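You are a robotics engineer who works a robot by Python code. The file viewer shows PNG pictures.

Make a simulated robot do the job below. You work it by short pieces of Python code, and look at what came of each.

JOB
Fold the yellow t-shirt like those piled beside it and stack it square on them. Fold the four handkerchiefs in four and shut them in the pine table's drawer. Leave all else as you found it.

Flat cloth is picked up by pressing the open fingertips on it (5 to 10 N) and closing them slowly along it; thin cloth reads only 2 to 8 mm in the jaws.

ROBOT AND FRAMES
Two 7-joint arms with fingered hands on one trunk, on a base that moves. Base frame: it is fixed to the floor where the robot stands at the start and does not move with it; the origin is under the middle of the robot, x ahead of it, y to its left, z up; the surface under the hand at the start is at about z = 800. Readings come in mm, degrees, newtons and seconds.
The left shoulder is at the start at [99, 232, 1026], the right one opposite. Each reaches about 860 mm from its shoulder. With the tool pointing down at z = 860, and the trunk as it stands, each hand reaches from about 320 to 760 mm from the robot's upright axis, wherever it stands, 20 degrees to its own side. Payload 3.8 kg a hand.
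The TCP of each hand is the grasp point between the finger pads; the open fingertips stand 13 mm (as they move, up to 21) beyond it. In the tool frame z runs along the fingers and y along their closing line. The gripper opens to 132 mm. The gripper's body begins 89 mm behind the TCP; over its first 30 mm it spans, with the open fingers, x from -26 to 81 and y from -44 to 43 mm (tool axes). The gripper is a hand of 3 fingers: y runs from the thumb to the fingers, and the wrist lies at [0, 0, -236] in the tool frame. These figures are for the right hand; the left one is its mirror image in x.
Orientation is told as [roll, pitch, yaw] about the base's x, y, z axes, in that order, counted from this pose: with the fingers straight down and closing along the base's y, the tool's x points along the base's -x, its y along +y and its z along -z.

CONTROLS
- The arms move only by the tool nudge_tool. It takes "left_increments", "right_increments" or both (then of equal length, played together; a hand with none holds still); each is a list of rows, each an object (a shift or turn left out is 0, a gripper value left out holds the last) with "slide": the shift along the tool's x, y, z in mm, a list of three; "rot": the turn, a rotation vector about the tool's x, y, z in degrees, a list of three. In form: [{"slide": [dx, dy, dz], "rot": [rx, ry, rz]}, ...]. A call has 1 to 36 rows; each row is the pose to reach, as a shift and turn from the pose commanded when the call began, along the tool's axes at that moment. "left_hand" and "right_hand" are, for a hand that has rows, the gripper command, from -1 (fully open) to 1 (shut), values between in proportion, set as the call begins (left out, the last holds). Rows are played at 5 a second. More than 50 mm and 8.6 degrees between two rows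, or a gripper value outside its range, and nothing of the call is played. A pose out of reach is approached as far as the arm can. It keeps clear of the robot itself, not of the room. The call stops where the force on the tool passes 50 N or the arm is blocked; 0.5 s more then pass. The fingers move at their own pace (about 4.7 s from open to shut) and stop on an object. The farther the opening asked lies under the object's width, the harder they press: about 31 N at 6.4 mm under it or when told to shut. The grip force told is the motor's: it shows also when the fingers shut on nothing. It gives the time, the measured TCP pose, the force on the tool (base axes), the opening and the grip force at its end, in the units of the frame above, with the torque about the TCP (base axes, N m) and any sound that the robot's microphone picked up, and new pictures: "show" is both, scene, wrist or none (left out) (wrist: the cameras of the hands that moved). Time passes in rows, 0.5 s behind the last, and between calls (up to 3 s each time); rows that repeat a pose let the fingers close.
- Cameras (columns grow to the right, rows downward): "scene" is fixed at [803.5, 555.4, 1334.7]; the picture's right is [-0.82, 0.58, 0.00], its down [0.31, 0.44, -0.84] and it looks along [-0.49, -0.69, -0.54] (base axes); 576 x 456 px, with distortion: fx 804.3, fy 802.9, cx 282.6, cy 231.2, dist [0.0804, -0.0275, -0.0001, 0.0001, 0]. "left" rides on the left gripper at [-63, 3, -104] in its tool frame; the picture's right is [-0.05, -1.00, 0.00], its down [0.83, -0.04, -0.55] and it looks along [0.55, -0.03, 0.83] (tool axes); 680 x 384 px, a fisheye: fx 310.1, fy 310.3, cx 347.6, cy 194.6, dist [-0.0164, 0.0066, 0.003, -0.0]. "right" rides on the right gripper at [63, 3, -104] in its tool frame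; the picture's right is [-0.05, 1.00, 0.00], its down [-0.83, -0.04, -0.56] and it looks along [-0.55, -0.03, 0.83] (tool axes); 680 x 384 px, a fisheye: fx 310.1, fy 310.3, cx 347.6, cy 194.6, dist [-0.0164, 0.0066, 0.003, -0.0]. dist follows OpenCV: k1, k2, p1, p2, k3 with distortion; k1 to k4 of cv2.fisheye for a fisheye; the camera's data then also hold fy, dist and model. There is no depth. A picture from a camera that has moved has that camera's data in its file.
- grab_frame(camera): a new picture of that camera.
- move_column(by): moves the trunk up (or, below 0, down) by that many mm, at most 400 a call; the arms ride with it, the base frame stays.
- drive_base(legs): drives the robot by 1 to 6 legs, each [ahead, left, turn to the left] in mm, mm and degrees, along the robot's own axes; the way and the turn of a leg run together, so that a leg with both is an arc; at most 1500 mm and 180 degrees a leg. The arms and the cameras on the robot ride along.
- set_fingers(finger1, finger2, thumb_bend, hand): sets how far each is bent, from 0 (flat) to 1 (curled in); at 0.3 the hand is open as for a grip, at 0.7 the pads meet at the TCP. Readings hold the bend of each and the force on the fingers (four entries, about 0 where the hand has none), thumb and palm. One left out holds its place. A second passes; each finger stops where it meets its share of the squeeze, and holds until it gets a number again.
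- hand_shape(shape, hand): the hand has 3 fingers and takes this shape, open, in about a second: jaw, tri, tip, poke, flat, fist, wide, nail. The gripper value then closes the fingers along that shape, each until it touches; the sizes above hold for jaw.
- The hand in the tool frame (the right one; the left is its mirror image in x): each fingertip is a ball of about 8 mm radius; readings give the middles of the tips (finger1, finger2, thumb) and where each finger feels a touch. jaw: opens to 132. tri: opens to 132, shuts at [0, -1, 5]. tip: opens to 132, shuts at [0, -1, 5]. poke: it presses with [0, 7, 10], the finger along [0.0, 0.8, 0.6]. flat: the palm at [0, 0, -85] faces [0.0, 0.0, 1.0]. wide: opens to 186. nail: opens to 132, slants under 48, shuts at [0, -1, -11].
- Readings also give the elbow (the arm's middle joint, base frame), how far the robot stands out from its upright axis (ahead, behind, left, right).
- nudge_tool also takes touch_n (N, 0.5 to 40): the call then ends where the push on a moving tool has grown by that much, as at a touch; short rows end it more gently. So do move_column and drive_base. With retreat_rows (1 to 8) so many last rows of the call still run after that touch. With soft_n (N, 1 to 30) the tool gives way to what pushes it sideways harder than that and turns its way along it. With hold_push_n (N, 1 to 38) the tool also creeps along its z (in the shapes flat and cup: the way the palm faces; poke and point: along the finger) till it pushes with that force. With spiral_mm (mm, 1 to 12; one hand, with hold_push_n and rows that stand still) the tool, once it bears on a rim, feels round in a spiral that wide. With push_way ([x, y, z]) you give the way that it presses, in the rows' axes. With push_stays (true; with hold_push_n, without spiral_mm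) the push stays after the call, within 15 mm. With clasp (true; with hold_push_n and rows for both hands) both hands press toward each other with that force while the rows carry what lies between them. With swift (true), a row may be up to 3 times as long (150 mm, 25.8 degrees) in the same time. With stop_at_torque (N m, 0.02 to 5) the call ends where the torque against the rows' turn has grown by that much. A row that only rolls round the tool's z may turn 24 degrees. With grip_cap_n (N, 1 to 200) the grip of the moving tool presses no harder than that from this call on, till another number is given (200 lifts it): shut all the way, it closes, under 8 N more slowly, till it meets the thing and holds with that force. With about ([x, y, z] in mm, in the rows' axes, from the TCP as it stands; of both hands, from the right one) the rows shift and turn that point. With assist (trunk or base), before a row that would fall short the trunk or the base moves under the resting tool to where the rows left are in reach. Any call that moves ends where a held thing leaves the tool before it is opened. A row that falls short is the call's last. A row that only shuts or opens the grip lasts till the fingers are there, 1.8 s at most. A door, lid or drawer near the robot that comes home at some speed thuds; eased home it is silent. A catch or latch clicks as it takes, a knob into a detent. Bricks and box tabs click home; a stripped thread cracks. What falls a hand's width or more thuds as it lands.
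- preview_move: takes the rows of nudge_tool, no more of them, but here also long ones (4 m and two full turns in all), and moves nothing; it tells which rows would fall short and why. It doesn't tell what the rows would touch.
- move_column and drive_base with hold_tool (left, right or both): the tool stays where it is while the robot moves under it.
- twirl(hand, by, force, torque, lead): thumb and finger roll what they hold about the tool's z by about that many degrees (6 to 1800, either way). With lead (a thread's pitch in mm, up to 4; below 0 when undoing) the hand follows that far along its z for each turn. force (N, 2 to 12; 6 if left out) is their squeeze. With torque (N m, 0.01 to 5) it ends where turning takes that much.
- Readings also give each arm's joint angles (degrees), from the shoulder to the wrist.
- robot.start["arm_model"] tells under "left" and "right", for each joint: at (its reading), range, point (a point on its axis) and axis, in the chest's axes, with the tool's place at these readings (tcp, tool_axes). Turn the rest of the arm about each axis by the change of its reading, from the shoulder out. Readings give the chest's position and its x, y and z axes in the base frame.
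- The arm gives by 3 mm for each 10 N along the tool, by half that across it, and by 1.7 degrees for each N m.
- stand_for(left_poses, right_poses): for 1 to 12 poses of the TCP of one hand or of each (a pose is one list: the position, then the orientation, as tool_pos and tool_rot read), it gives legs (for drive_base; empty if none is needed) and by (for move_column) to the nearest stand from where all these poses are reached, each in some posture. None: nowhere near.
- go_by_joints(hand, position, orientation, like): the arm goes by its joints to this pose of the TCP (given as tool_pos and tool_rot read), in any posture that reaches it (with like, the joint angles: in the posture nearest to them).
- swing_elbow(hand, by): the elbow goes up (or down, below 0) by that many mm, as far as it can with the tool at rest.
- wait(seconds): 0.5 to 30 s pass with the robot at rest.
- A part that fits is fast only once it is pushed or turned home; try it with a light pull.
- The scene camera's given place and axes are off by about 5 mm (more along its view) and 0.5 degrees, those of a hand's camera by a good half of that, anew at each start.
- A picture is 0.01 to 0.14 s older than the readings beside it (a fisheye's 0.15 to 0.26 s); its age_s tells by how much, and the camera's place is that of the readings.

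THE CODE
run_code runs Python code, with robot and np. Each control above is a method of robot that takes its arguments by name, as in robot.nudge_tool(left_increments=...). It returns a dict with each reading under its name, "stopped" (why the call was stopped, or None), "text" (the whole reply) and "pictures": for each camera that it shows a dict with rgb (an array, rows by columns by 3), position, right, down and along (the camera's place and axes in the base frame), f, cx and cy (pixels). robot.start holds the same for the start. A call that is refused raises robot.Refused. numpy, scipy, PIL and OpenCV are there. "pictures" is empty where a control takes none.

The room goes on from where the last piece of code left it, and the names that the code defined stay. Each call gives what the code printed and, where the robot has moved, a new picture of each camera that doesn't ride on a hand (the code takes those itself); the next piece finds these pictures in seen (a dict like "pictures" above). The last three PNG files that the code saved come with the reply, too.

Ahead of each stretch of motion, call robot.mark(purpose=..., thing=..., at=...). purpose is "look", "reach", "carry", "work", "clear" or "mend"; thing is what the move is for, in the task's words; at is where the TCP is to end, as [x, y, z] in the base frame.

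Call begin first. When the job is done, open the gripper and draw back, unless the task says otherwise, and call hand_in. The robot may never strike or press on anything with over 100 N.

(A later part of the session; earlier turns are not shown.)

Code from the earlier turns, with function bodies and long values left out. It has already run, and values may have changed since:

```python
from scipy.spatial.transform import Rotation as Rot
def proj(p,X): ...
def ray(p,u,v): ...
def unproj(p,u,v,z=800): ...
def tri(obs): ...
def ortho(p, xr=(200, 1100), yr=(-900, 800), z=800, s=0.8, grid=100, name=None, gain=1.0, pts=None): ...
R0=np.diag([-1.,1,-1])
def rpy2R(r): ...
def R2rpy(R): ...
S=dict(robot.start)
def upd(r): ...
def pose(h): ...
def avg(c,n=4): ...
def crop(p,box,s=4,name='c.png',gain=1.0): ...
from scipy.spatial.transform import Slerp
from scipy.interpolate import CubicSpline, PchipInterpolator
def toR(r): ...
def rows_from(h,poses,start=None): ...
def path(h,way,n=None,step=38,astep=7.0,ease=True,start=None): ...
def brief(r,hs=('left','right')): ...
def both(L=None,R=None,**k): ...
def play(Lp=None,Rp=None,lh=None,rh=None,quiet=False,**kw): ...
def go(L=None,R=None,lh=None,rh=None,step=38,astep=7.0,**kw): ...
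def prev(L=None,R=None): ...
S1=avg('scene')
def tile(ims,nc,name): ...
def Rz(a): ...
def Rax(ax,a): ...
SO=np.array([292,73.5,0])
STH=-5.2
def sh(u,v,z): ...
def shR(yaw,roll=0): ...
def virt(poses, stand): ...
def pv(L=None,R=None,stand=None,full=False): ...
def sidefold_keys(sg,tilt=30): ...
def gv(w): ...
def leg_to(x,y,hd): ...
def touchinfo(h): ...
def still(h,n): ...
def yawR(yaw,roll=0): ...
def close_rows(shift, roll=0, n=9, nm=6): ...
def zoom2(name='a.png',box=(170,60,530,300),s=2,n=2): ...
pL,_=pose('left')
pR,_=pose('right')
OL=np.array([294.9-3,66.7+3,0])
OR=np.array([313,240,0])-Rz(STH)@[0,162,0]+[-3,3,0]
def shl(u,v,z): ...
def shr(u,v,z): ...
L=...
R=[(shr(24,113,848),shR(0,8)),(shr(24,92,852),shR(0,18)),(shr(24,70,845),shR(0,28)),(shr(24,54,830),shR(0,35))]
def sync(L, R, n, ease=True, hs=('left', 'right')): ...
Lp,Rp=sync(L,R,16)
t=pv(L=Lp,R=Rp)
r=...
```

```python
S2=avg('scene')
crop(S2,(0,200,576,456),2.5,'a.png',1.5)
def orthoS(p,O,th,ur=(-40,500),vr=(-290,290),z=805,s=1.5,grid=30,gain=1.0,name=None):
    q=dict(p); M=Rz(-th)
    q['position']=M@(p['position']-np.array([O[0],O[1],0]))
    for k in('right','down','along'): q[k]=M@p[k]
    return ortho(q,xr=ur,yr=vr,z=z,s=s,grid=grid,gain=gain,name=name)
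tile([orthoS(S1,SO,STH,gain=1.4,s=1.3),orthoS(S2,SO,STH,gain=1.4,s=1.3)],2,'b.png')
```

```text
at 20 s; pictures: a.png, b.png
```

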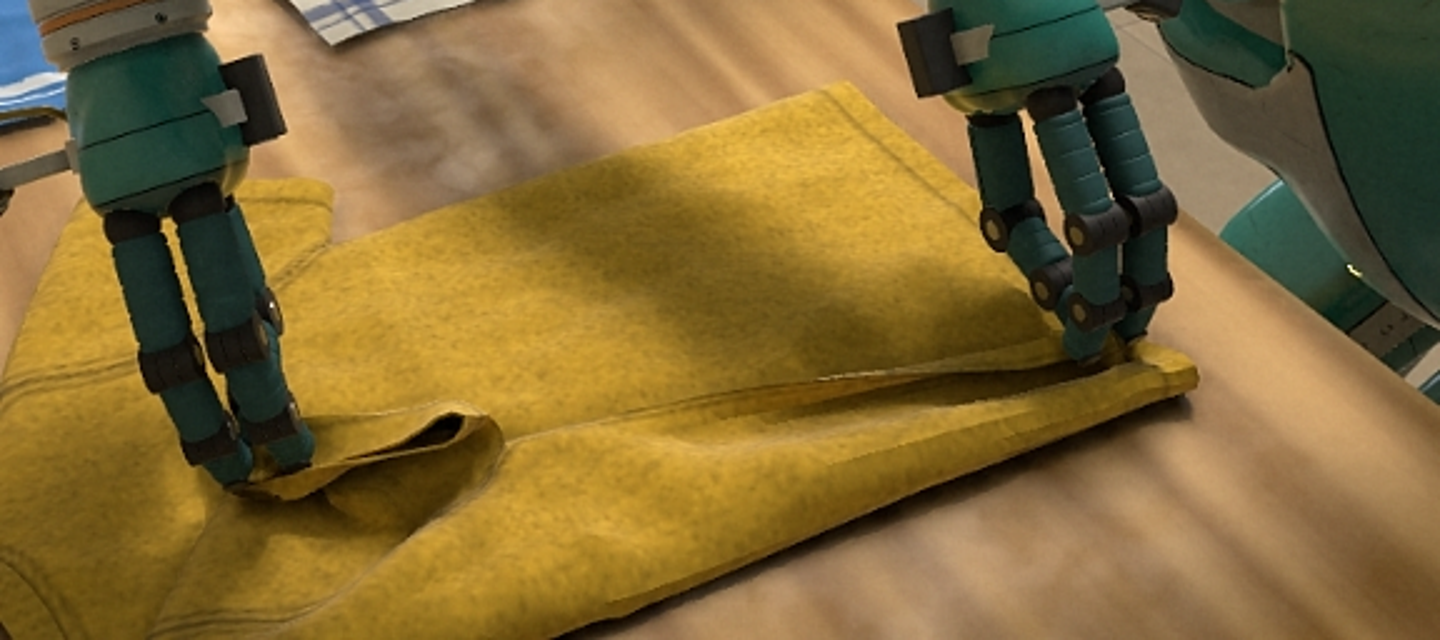

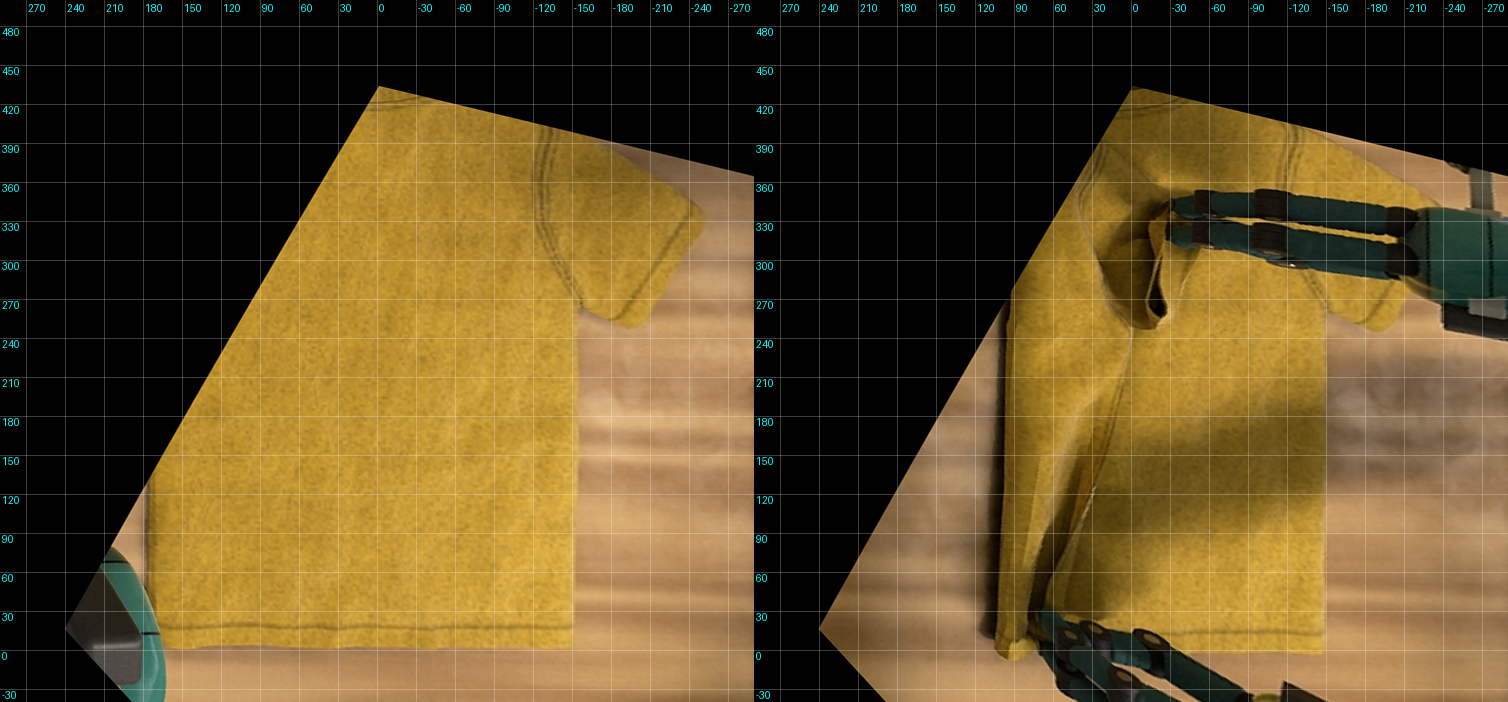

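```python
robot.mark(purpose='clear',thing='yellow t-shirt, left side',at=[float(x) for x in shl(325,-85,900)])
Lp,Rp=sync([(shl(337,-35,831),shR(-24,33))],[(shr(24,46,828),shR(0,33))],2,ease=False)
r=play(Lp,Rp,quiet=True)
Lp,Rp=sync([(shl(337,-37,831),shR(-24,28))],[(shr(24,44,829),shR(0,28))],4,ease=False)
r=play(Lp,Rp,lh=gv(28),rh=gv(28))
L3,R3=zoom2('a.png')
L=[(shl(327,-58,828),shR(-22,14)),(shl(316,-82,830),shR(-20,5)),(shl(305,-95,910),shR(-15,0))]
R=[(shr(24,20,827),shR(0,14)),(shr(24,-8,829),shR(0,5)),(shr(24,-30,910),shR(0,0))]
Lp,Rp=sync(L,R,11)
r=play(Lp,Rp)
S2=avg('scene'); crop(S2,(0,200,576,456),2.5,'b.png',1.5)
L3,R3=avg('left',2),avg('right',2)
tile([orthoS(L3,OL,STH,z=808,s=1.3),orthoS(R3,OR,STH,z=808,gain=1.3,s=1.3)],2,'c.png')
```

```text
t 21.6 stopped None
  left [624.8, 2.9, 831.1] [26.1, 11.1, -26.6] F [-0.8, 1.0, -0.2] w 29.1 gf 0.0 elb [463.0, 143.0, 1092.8] q [133.1, 40.8, -103.9, 61.9, -79.7, 101.6, -54.9]
  right [322.9, 123.7, 829.1] [28.1, 0.2, -5.2] F [0.0, 0.0, -0.2] w 29.4 gf 0.0 elb [303.9, -278.0, 1104.0] q [136.9, 25.7, -86.4, 112.2, 95.7, -48.2, 11.8]
t 24.5 stopped None
  left [586.3, -52.5, 909.7] [-0.2, -0.1, -20.4] F [-0.1, -0.2, 0.3] w 28.8 gf 0.0 elb [459.1, 219.1, 1133.9] q [137.8, 55.1, -91.7, 77.1, -69.1, 90.1, -40.3]
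  right [316.3, 49.6, 910.1] [0.1, -0.1, -5.2] F [0.0, 0.1, 0.1] w 29.4 gf 0.0 elb [275.0, -244.0, 1188.0] q [152.3, 24.5, -82.9, 102.1, 118.7, -79.2, 2.2]
at 24 s; pictures: scene, a.png, b.png, c.png
```

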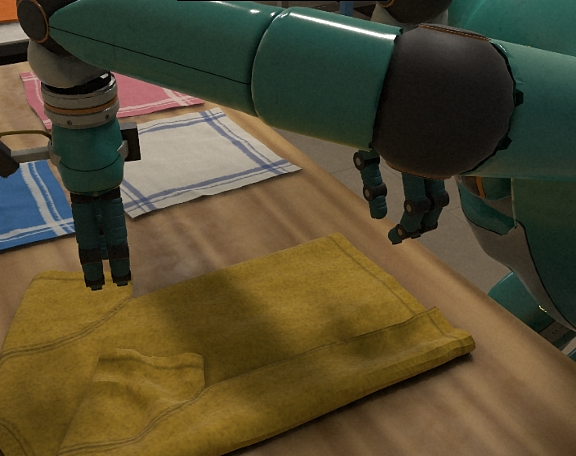

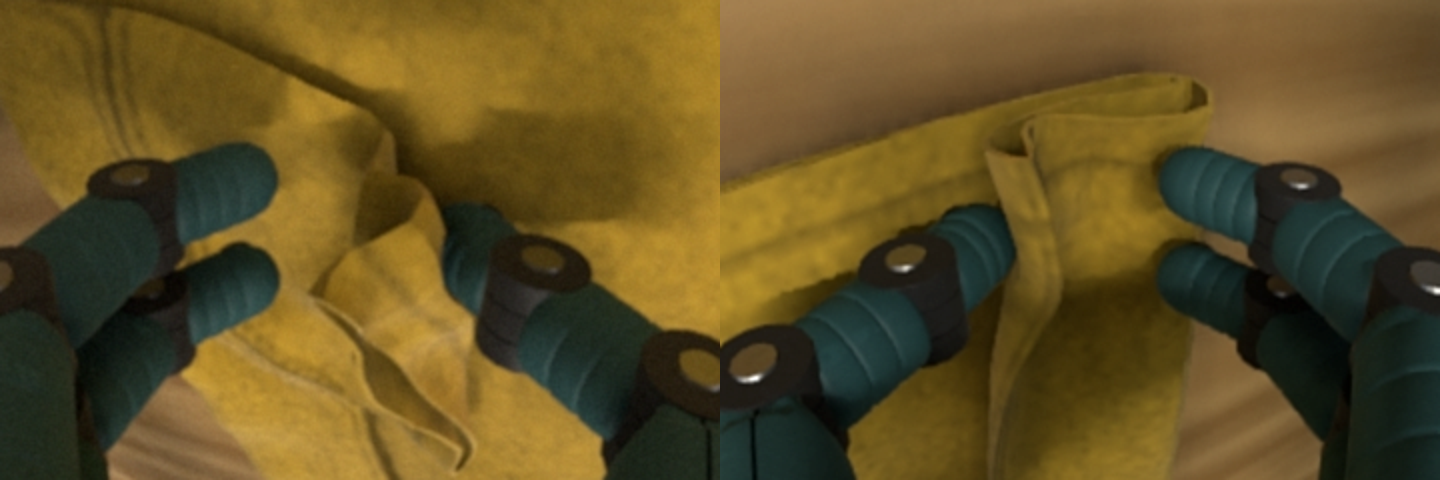

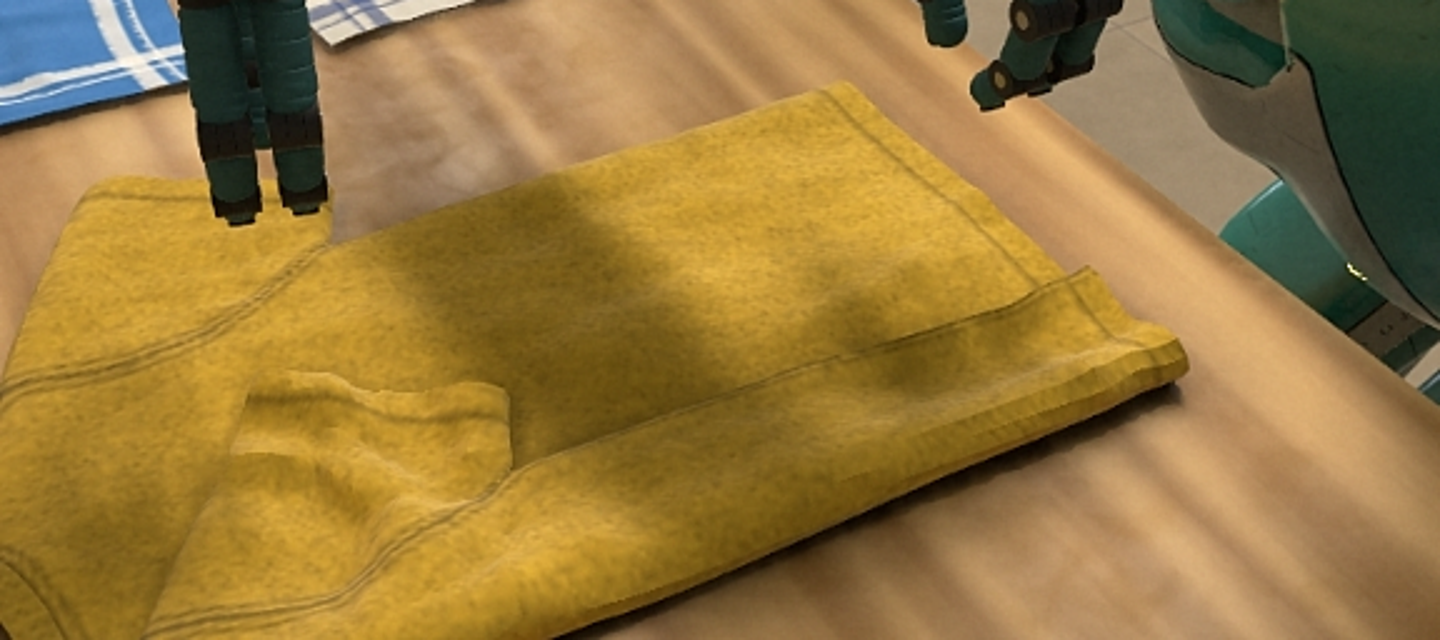

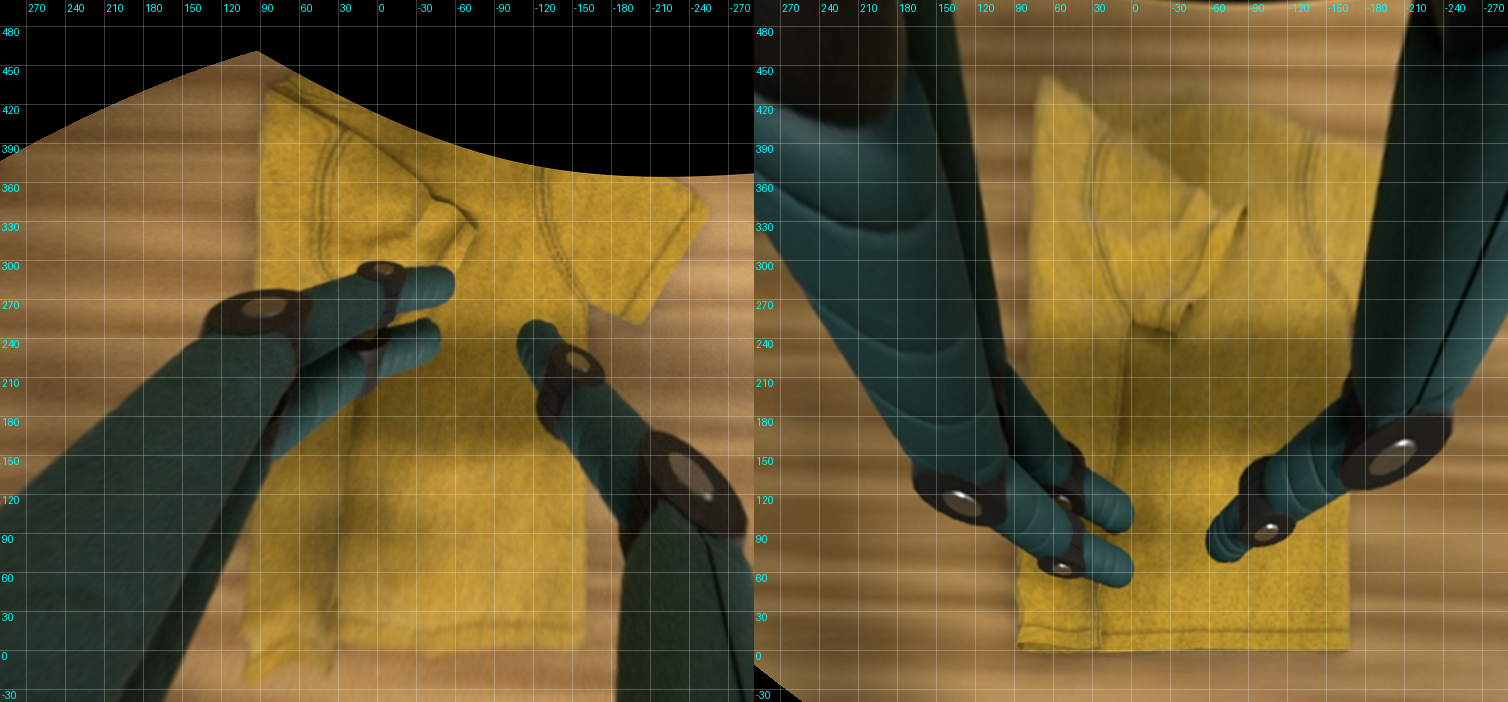

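```python
sl,hm=sidefold_keys(-1,35)
t=pv(R=sl,L=hm,stand=(-15,105,14))
robot.mark(purpose='reach',thing='yellow t-shirt, right sleeve and hem corner',at=[float(x) for x in shr(325,-240,890)])
r=upd(robot.drive_base(legs=[leg_to(-15,105,14)])); brief(r); print(S['robot x, y, heading'])
R=[((380,60,925),yawR(5)),((490,-100,910),yawR(-20)),(shr(322,-240,890),shR(-30))]
L=[((490,300,920),yawR(8)),((380,120,910),yawR(0)),(shl(24,-148,890),shR(0))]
Lp,Rp=sync(L,R,None)
t=pv(L=Lp,R=Rp); print(len(Lp))
```

```text
(-15, 105, 14) every row is in reach
t 26.9 stopped None
  left [528.0, 383.4, 909.4] [-0.1, -0.1, 14.3] F [-0.3, 0.2, 0.0] w 28.8 gf 0.1 elb [269.0, 533.8, 1134.0] q [137.7, 55.1, -91.8, 77.1, -69.1, 90.1, -40.3]
  right [247.8, 313.6, 909.6] [0.1, -0.1, 29.5] F [-0.2, 0.0, 0.0] w 29.4 gf 0.1 elb [381.0, 48.1, 1188.2] q [152.3, 24.5, -82.9, 102.1, 118.7, -79.2, 2.2]
[-17.6, 104.4, 14.8]
None every row is in reach
22
at 27 s; pictures: scene
```

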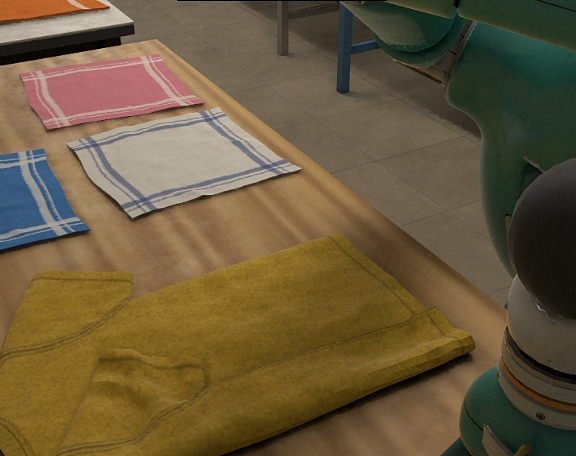

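```python
r=play(Lp,Rp,lh=gv(40),rh=gv(40))
L2=avg('left');R2=avg('right');S2=avg('scene')
tile([ortho(L2,xr=(200,460),yr=(-200,200),z=804,s=2,grid=20),ortho(R2,xr=(480,740),yr=(-300,60),z=804,s=2,grid=20,gain=1.3)],2,'c.png')
tile([crop(L2,(0,0,680,384),1.5,'a.png'),crop(R2,(0,0,680,384),1.5,'a.png',gain=1.3)],1,'a.png')
print(S['left_fingertips'],S['right_fingertips'])
```

```text
t 31.7 stopped None
  left [302.3, -79.5, 889.9] [0.3, 0.0, -4.9] F [-0.2, 0.5, -0.5] w 40.0 gf 0.1 elb [281.2, 216.0, 1156.2] q [155.7, -0.8, -81.4, 74.2, -61.1, 81.8, -4.1]
  right [593.8, -186.4, 889.9] [-0.1, 0.2, -35.3] F [-0.1, -0.1, -0.1] w 39.7 gf 0.0 elb [333.9, -333.9, 1113.1] q [134.4, 97.8, -97.6, 91.0, 106.4, -91.1, -19.8]
[[-12.5, 27.7, 4.7], [12.0, 28.4, 4.8], [-0.4, -28.8, 3.6]] [[11.8, 28.1, 4.6], [-12.2, 28.4, 4.8], [-0.8, -28.5, 4.3]]
at 32 s; pictures: scene, c.png, a.png
```

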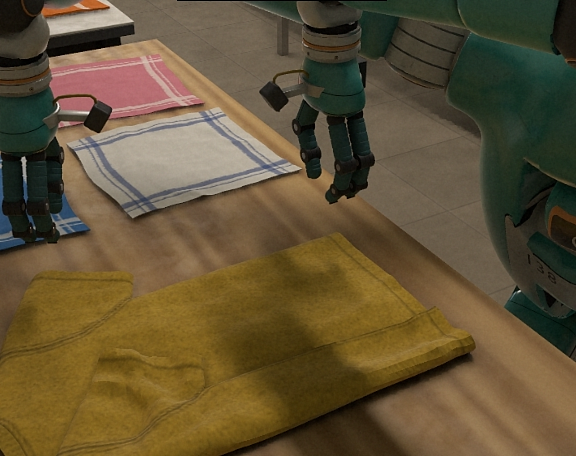

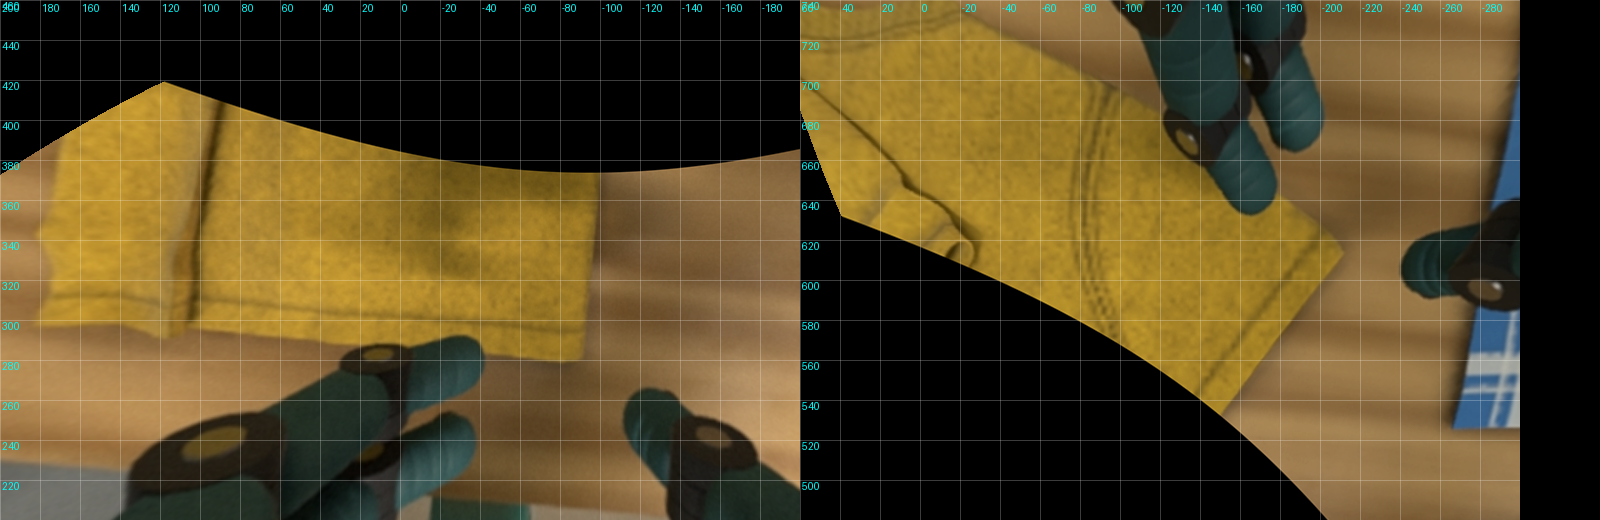

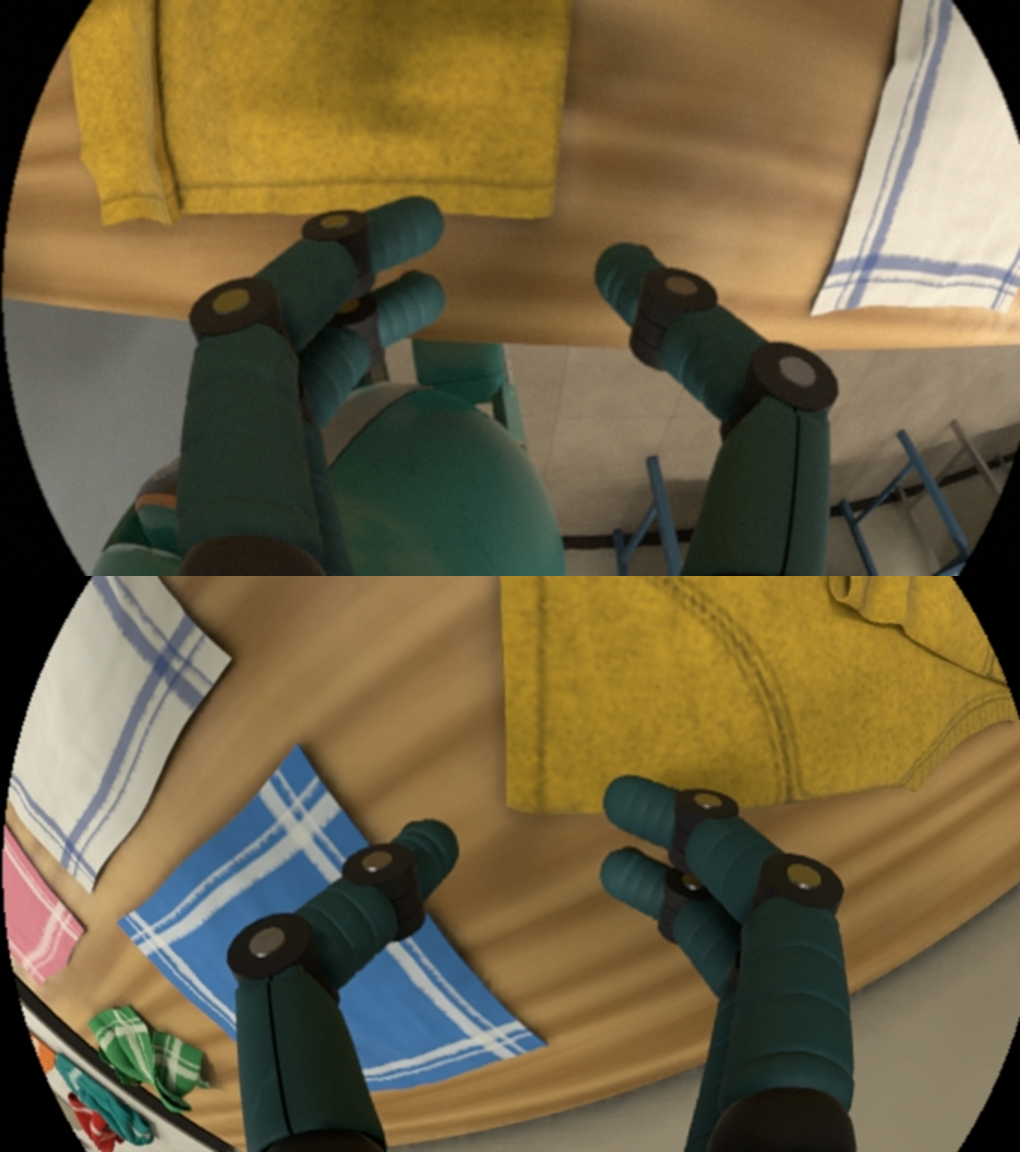

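```python
gL=np.array([304.2,-79.2,0]); gR=np.array([599.3,-183.9,0])
OL=np.array([293.7,70.3,0]); OR=np.array([295.8,75.9,0])
robot.mark(purpose='reach',thing='yellow t-shirt, right sleeve and hem corner',at=[599,-184,815])
r=go(L=[(gL+[0,0,823],yawR(-5,1.0))],R=[(gR+[0,0,823],yawR(-37,1.0))],step=22,quiet=True)
r=upd(robot.nudge_tool(left_increments=still('left',5),right_increments=still('right',5),hold_push_n=7)); brief(r)
touchinfo('left');touchinfo('right')
robot.mark(purpose='work',thing='yellow t-shirt: pinch right sleeve and hem corner',at=[609,-171,815])
r=upd(robot.nudge_tool(left_increments=close_rows(16,0),right_increments=close_rows(16,0),left_hand=1,right_hand=1,hold_push_n=6)); brief(r)
touchinfo('left');touchinfo('right')
L3,R3=zoom2('a.png')
robot.mark(purpose='work',thing='yellow t-shirt: fold right side in',at=[float(x) for x in shr(335,33,840)])
pL,_=pose('left');pR,_=pose('right')
r=go(R=[(pR+[1,8,48],yawR(-32,-3))],L=[(pL+[0,4,26],yawR(-5,-3))],step=14)
L3,R3=zoom2('b.png',box=(80,0,600,384),s=1.4)
```

```text
t 34.6 stopped None
  left [304.3, -79.1, 812.3] [0.9, -0.3, -5.4] F [0.8, 0.9, 6.8] w 40.6 gf 0.1 elb [292.1, 207.1, 1118.2] q [149.8, -4.4, -87.5, 76.5, -66.6, 75.1, -2.1]
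  right [600.8, -183.6, 816.5] [1.6, -0.4, -36.8] F [0.0, -0.8, 7.5] w 39.7 gf 0.1 elb [339.1, -335.1, 1097.2] q [125.3, 97.3, -99.2, 93.7, 104.4, -78.3, -17.8]
   left ff [0.1, 0.0, 0.1, 0.0, 0.0, 0.1] tips [[-12.5, 27.7, 4.7], [12.0, 28.4, 4.8], [-0.4, -28.8, 3.6]] M [0.17, -0.06, -0.03]
   right ff [0.0, 0.1, 0.0, 0.0, 0.7, 0.0] tips [[12.0, 26.9, 4.4], [-11.7, 27.3, 4.3], [-0.8, -28.5, 4.3]] M [0.1, -0.08, 0.0]
t 36.9 stopped None
  left [305.4, -62.6, 812.9] [0.8, -0.3, -5.3] F [0.0, 0.3, 6.8] w 0.0 gf 31.3 elb [298.9, 224.0, 1121.9] q [149.2, -1.2, -87.9, 80.8, -67.1, 74.3, -1.1]
  right [610.0, -169.5, 818.1] [1.6, -0.4, -36.7] F [-0.1, 1.5, 7.2] w 0.0 gf 27.4 elb [351.0, -324.9, 1096.0] q [125.3, 94.6, -98.6, 91.8, 104.7, -78.7, -17.1]
   left ff [0.0, 0.1, 0.0, 0.0, 0.1, 0.0] tips [[-11.6, 6.3, 4.8], [12.2, 7.0, 5.0], [-0.3, -7.9, 5.0]] M [0.08, -0.08, 0.02]
   right ff [0.1, 0.0, 0.0, 0.1, 0.1, 0.1] tips [[11.5, 7.2, 6.2], [-12.4, 7.2, 5.8], [-0.4, -7.6, 5.9]] M [0.03, -0.06, -0.02]
t 38.6 stopped None
  left [305.8, -59.6, 836.2] [-2.8, 0.4, -5.3] F [0.0, 0.0, -0.1] w 0.0 gf 31.4 elb [304.0, 244.9, 1132.9] q [149.2, 3.0, -85.4, 84.4, -66.6, 73.2, -0.9]
  right [611.0, -162.8, 861.9] [-3.3, 0.1, -32.1] F [-0.2, 0.2, -0.2] w 0.0 gf 31.3 elb [364.0, -308.9, 1105.9] q [129.2, 90.9, -95.7, 87.5, 104.8, -90.1, -20.6]
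at 39 s; pictures: scene, a.png, b.png
```

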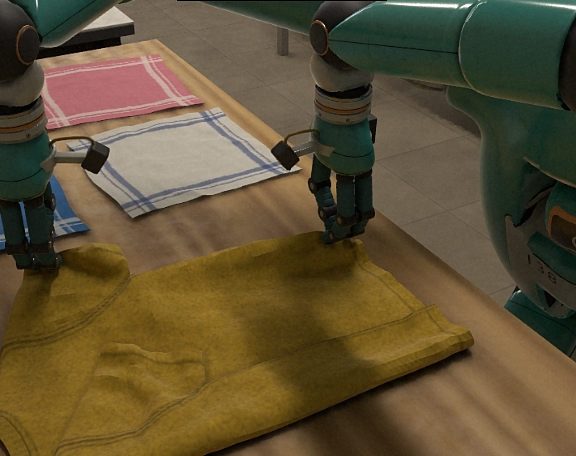

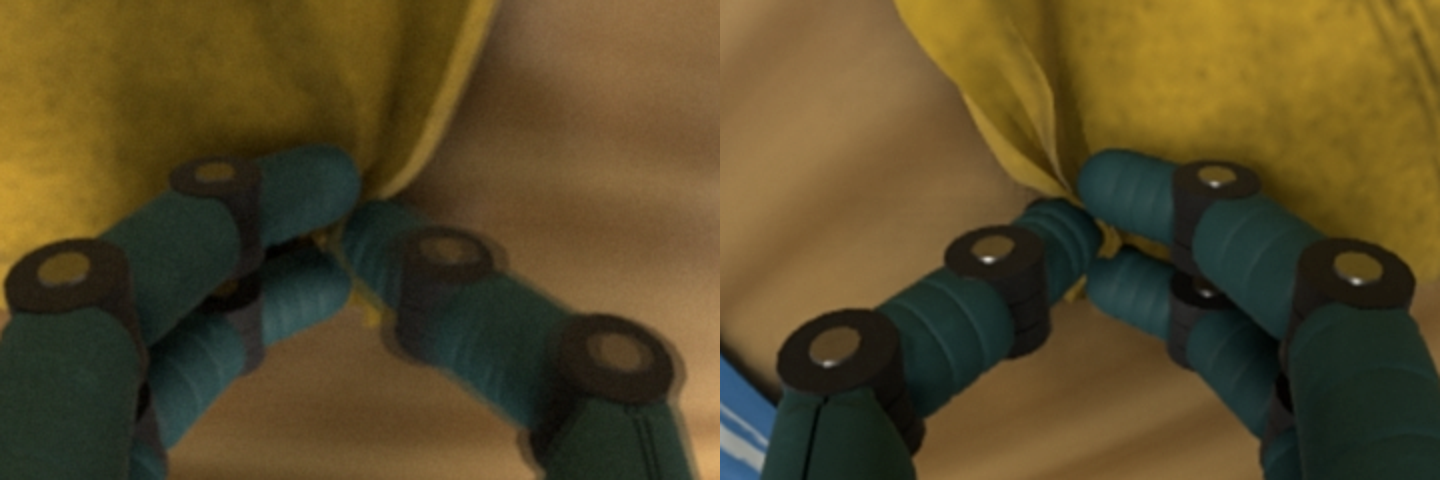

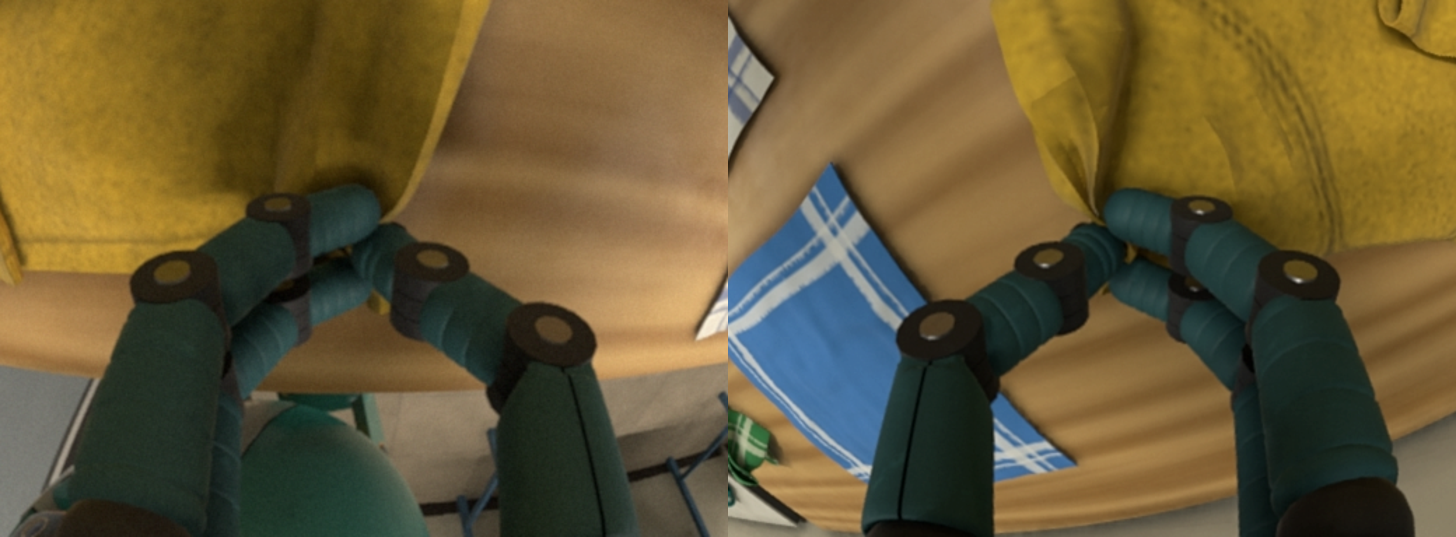

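```python
R=[(shr(337,-168,899),shR(-17,-8)),(shr(337,-90,916),shR(-2,-18)),(shr(337,-12,892),shR(14,-28)),(shr(337,33,841),shR(24,-35))]
L=[(shl(24,-113,845),shR(0,-8)),(shl(24,-92,849),shR(0,-18)),(shl(24,-68,842),shR(0,-28)),(shl(24,-47,827),shR(0,-35))]
Lp,Rp=sync(L,R,16)
t=pv(L=Lp,R=Rp)
if 'every row' in t:
    r=play(Lp,Rp)
    L3,R3=zoom2(box=(0,0,680,384),s=1.1)
    S2=avg('scene')
    tile([orthoS(S2,SO,STH,gain=1.4,s=1.3,z=808,vr=(-180,180)),orthoS(L3,OL,STH,s=1.3,z=808,vr=(-180,180)),orthoS(R3,OR,STH,gain=1.3,s=1.3,z=808,vr=(-180,180))],3,'b.png')
```

```text
None every row is in reach
t 42.4 stopped None
  left [312.9, 21.3, 827.2] [-35.4, 0.0, -5.0] F [1.3, 0.2, 1.3] w 0.0 gf 31.3 elb [326.2, 451.0, 1080.0] q [130.1, 35.9, -86.2, 119.5, -84.8, 42.3, 1.5]
  right [634.9, 78.2, 839.7] [-32.6, 13.9, 14.7] F [-1.0, 0.2, -0.3] w 0.0 gf 30.8 elb [444.1, 0.1, 1078.0] q [132.6, 31.5, -108.4, 45.6, 101.6, -108.0, -58.8]
at 42 s; pictures: scene, a.png, b.png
```

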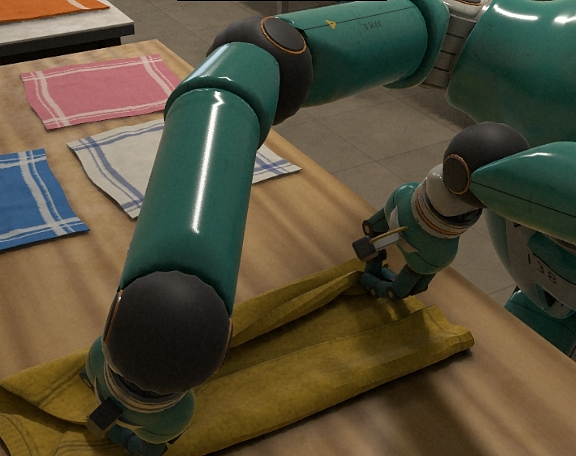

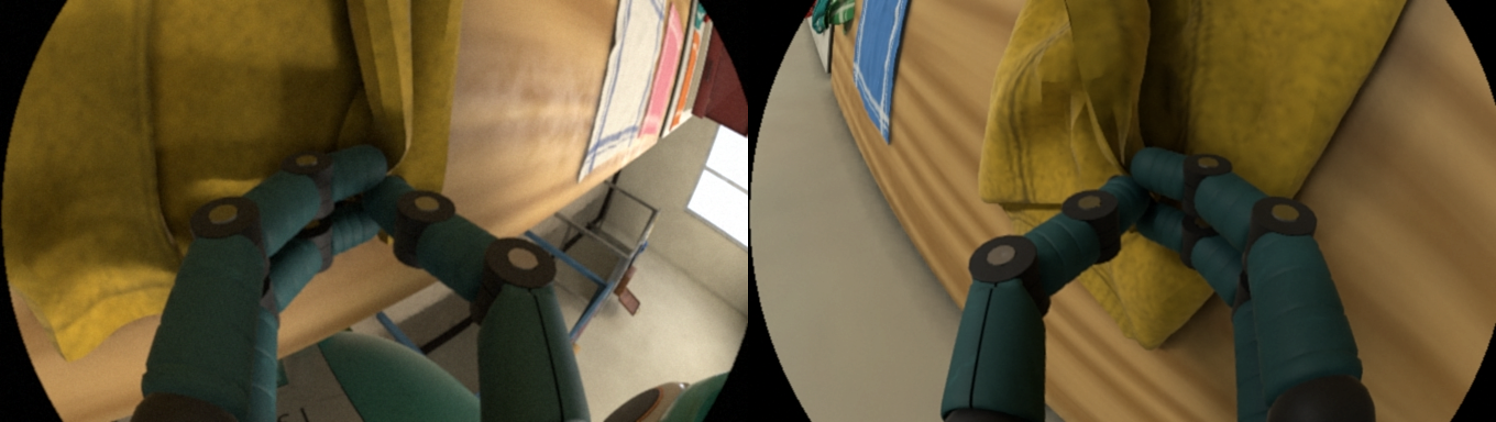

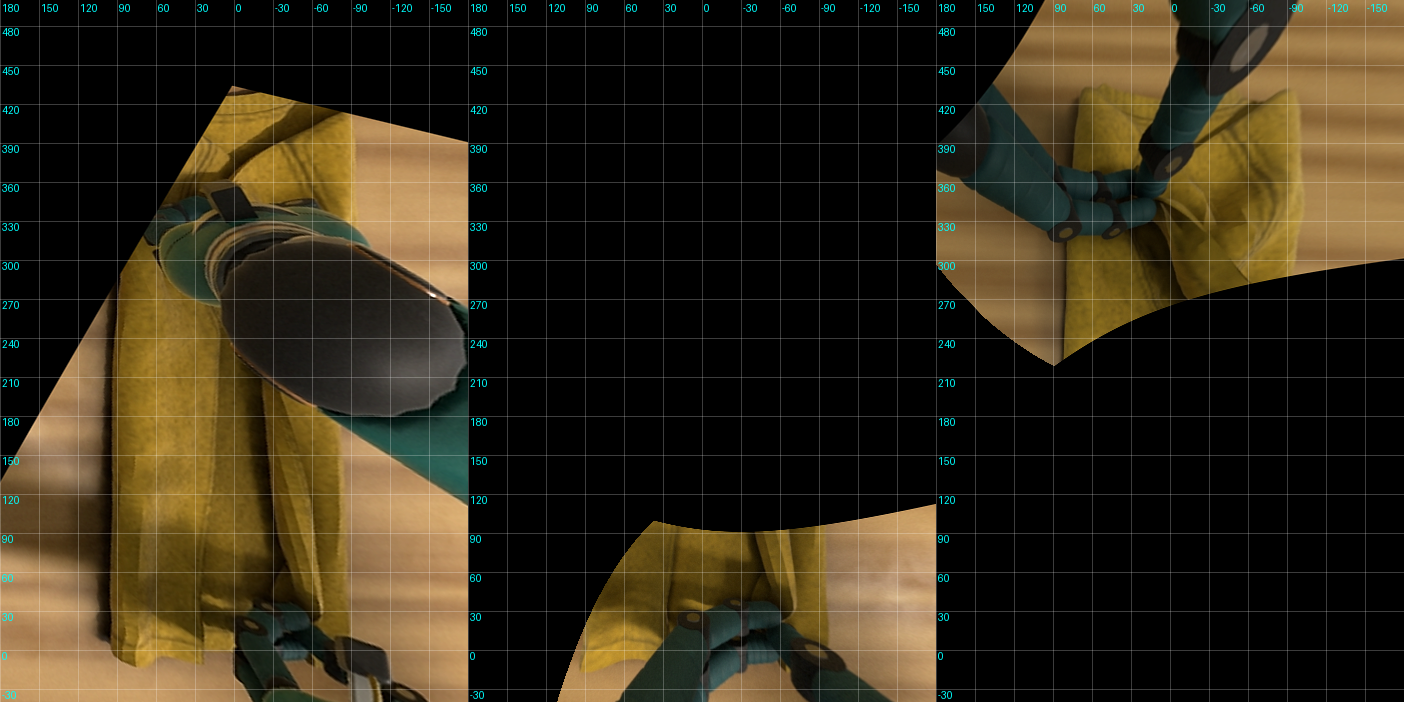

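```python
robot.mark(purpose='clear',thing='yellow t-shirt, right side',at=[float(x) for x in shr(305,90,915)])
Lp,Rp=sync([(shl(24,-43,829),shR(0,-28))],[(shr(337,35,841),shR(24,-28))],5,ease=False)
r=play(Lp,Rp,lh=gv(28),rh=gv(28))
L3,R3=zoom2('a.png')
R=[(shr(327,56,840),shR(22,-14)),(shr(316,80,842),shR(20,-5)),(shr(310,88,925),shR(12,0))]
L=[(shl(24,-20,826),shR(0,-14)),(shl(24,4,830),shR(0,-5)),(shl(24,15,915),shR(0,0))]
Lp,Rp=sync(L,R,11)
t=pv(L=Lp,R=Rp)
r=play(Lp,Rp)
S2=avg('scene'); crop(S2,(0,200,576,456),2.5,'b.png',1.5)
L3,R3=avg('left',2),avg('right',2)
tile([orthoS(S2,SO,STH,gain=1.4,s=1.4,z=810,vr=(-160,160)),orthoS(L3,OL,STH,s=1.4,z=810,vr=(-160,160)),orthoS(R3,OR,STH,gain=1.3,s=1.4,z=810,vr=(-160,160))],3,'c.png')
```

```text
t 43.9 stopped None
  left [313.8, 25.0, 828.6] [-27.9, 0.0, -4.9] F [0.2, -0.1, 0.7] w 28.5 gf 0.1 elb [327.0, 427.0, 1101.0] q [134.5, 32.8, -86.3, 116.8, -81.1, 48.9, 2.1]
  right [634.9, 80.4, 841.5] [-25.9, 10.9, 16.2] F [-0.4, 0.2, -0.2] w 28.2 gf 0.1 elb [449.1, -32.0, 1092.0] q [133.5, 37.7, -105.2, 53.7, 102.9, -103.3, -55.2]
None every row is in reach
t 46.6 stopped None
  left [319.1, 83.5, 915.6] [0.1, 0.0, -5.3] F [-0.3, 0.2, -0.1] w 28.5 gf 0.1 elb [297.1, 379.1, 1192.0] q [152.2, 29.0, -83.4, 105.1, -60.6, 79.6, -4.5]
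  right [611.4, 135.1, 925.0] [-0.2, 0.0, 7.0] F [-0.2, 0.0, -0.1] w 28.2 gf 0.1 elb [439.0, -108.1, 1142.1] q [140.0, 52.4, -94.2, 69.7, 112.8, -91.7, -36.9]
at 47 s; pictures: scene, a.png, b.png, c.png
```

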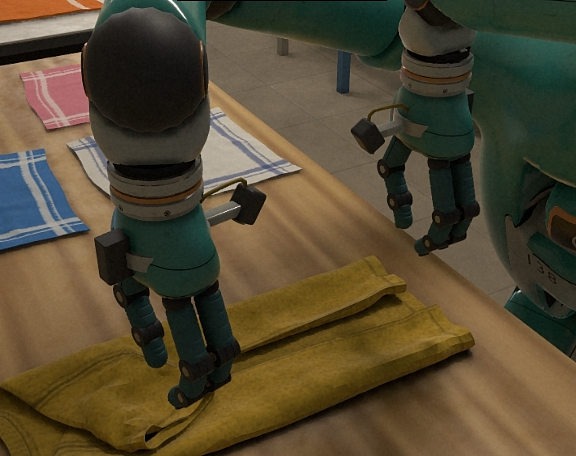

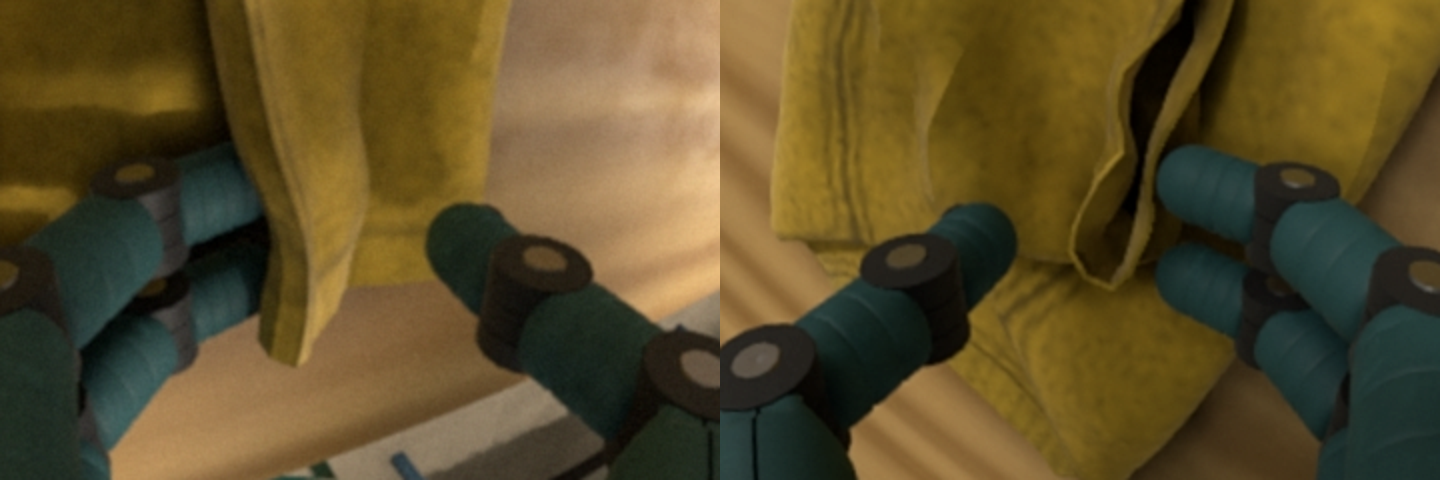

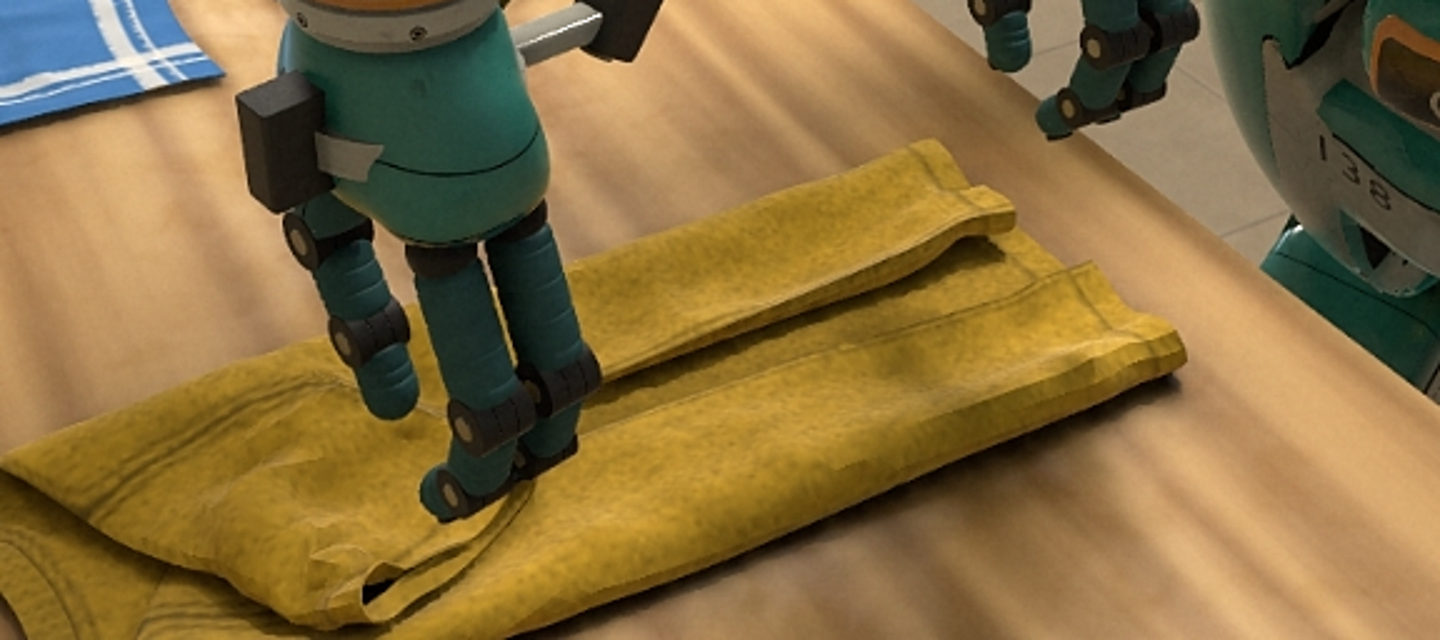

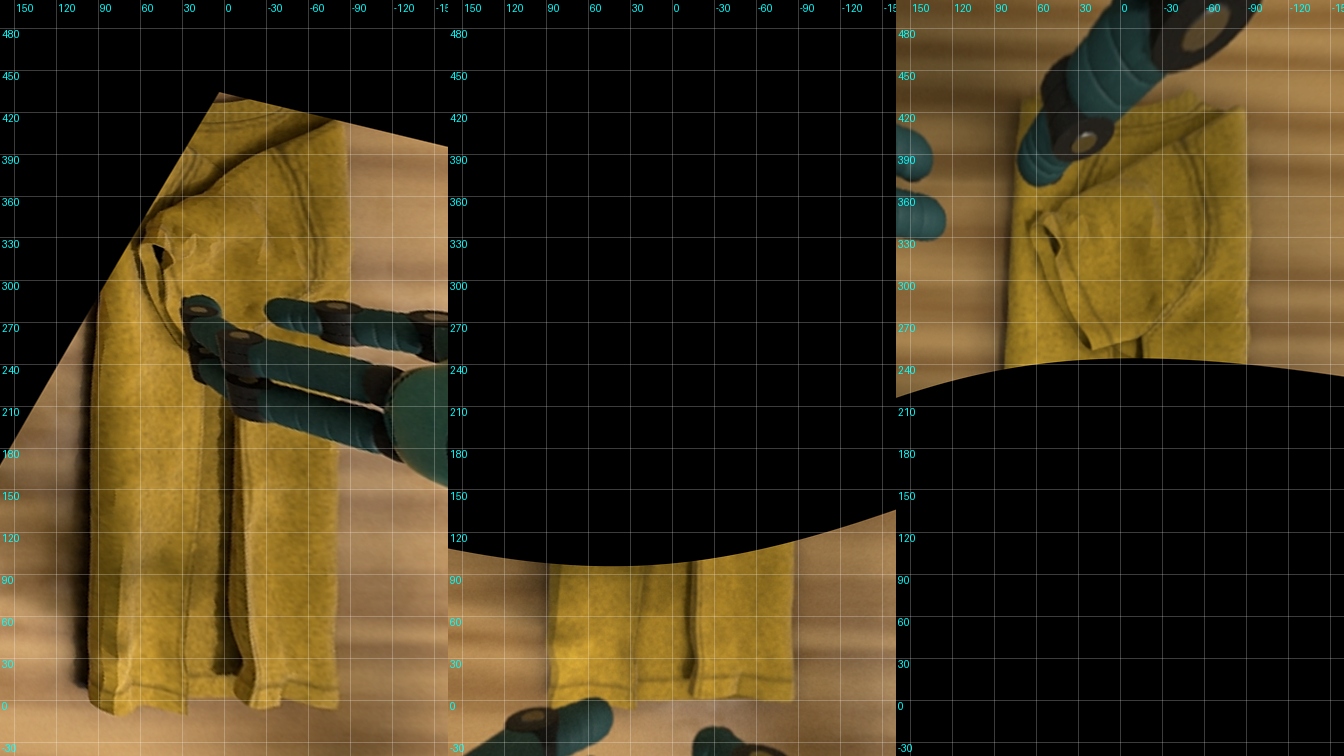

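```python
def tiltR(yaw,lead=0,side=0,th=STH):
    # yaw absolute; lead>0: wrist toward +u ; side>0: wrist toward +v (u along heading th)
    u=Rz(th)@[1,0,0]; v=Rz(th)@[0,1,0]
    return Rax(v,lead)@Rax(u,-side)@Rz(yaw)@R0
YL,YR=STH+90,STH-90
keys=[(14,890,0),(14,815,0),(28,815,0),(28,960,0),(150,1010,5),(280,930,10),(335,845,15),(375,845,5),(355,880,0),(350,816,0),(330,816,0),(250,1000,0),(200,1070,0)]
for sp in (0,4):
  for st in [(-12,85,-5),(-30,80,-5)]:
    L=[(sh(u,66,z),tiltR(YL,a,sp)) for u,z,a in keys]; R=[(sh(u,-66,z),tiltR(YR,a,-sp)) for u,z,a in keys]
    L=[(sh(14,30,915),tiltR(30))]+L; R=[(sh(150,-140,915),tiltR(-50))]+R
    print(sp); pv(L=L,R=R,stand=st,full=True)
```

```text
0
(-12, 85, -5) right hand would fall short: row 8, 9 (row 8: the arm is stretched; short by 6.0 mm and 0.0 degrees; another posture of the arm reaches the last pose; with assist the robot looks for a place from which the rows are in reach)
0
(-30, 80, -5) left hand would fall short: row 8, 9 (row 8: the arm is stretched; short by 20.0 mm and 1.0 degrees; another posture of the arm reaches the last pose; with assist the robot looks for a place from which the rows are in reach)
right hand would fall short: row 8, 9 (row 8: the arm is stretched; short by 35.0 mm and 2.0 degrees; another posture of the arm reaches the last pose; with assist the robot looks for a place from which the rows are in reach)
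4
(-12, 85, -5) every row is in reach
4
(-30, 80, -5) left hand would fall short: row 8, 9 (row 8: the arm is stretched; short by 12.0 mm and 1.0 degrees; another posture of the arm reaches the last pose; with assist the robot looks for a place from which the rows are in reach)
right hand would fall short: row 8, 9 (row 8: the arm is stretched; short by 28.0 mm and 1.0 degrees; another posture of the arm reaches the last pose; with assist the robot looks for a place from which the rows are in reach)
at 47 s; pictures: scene
```

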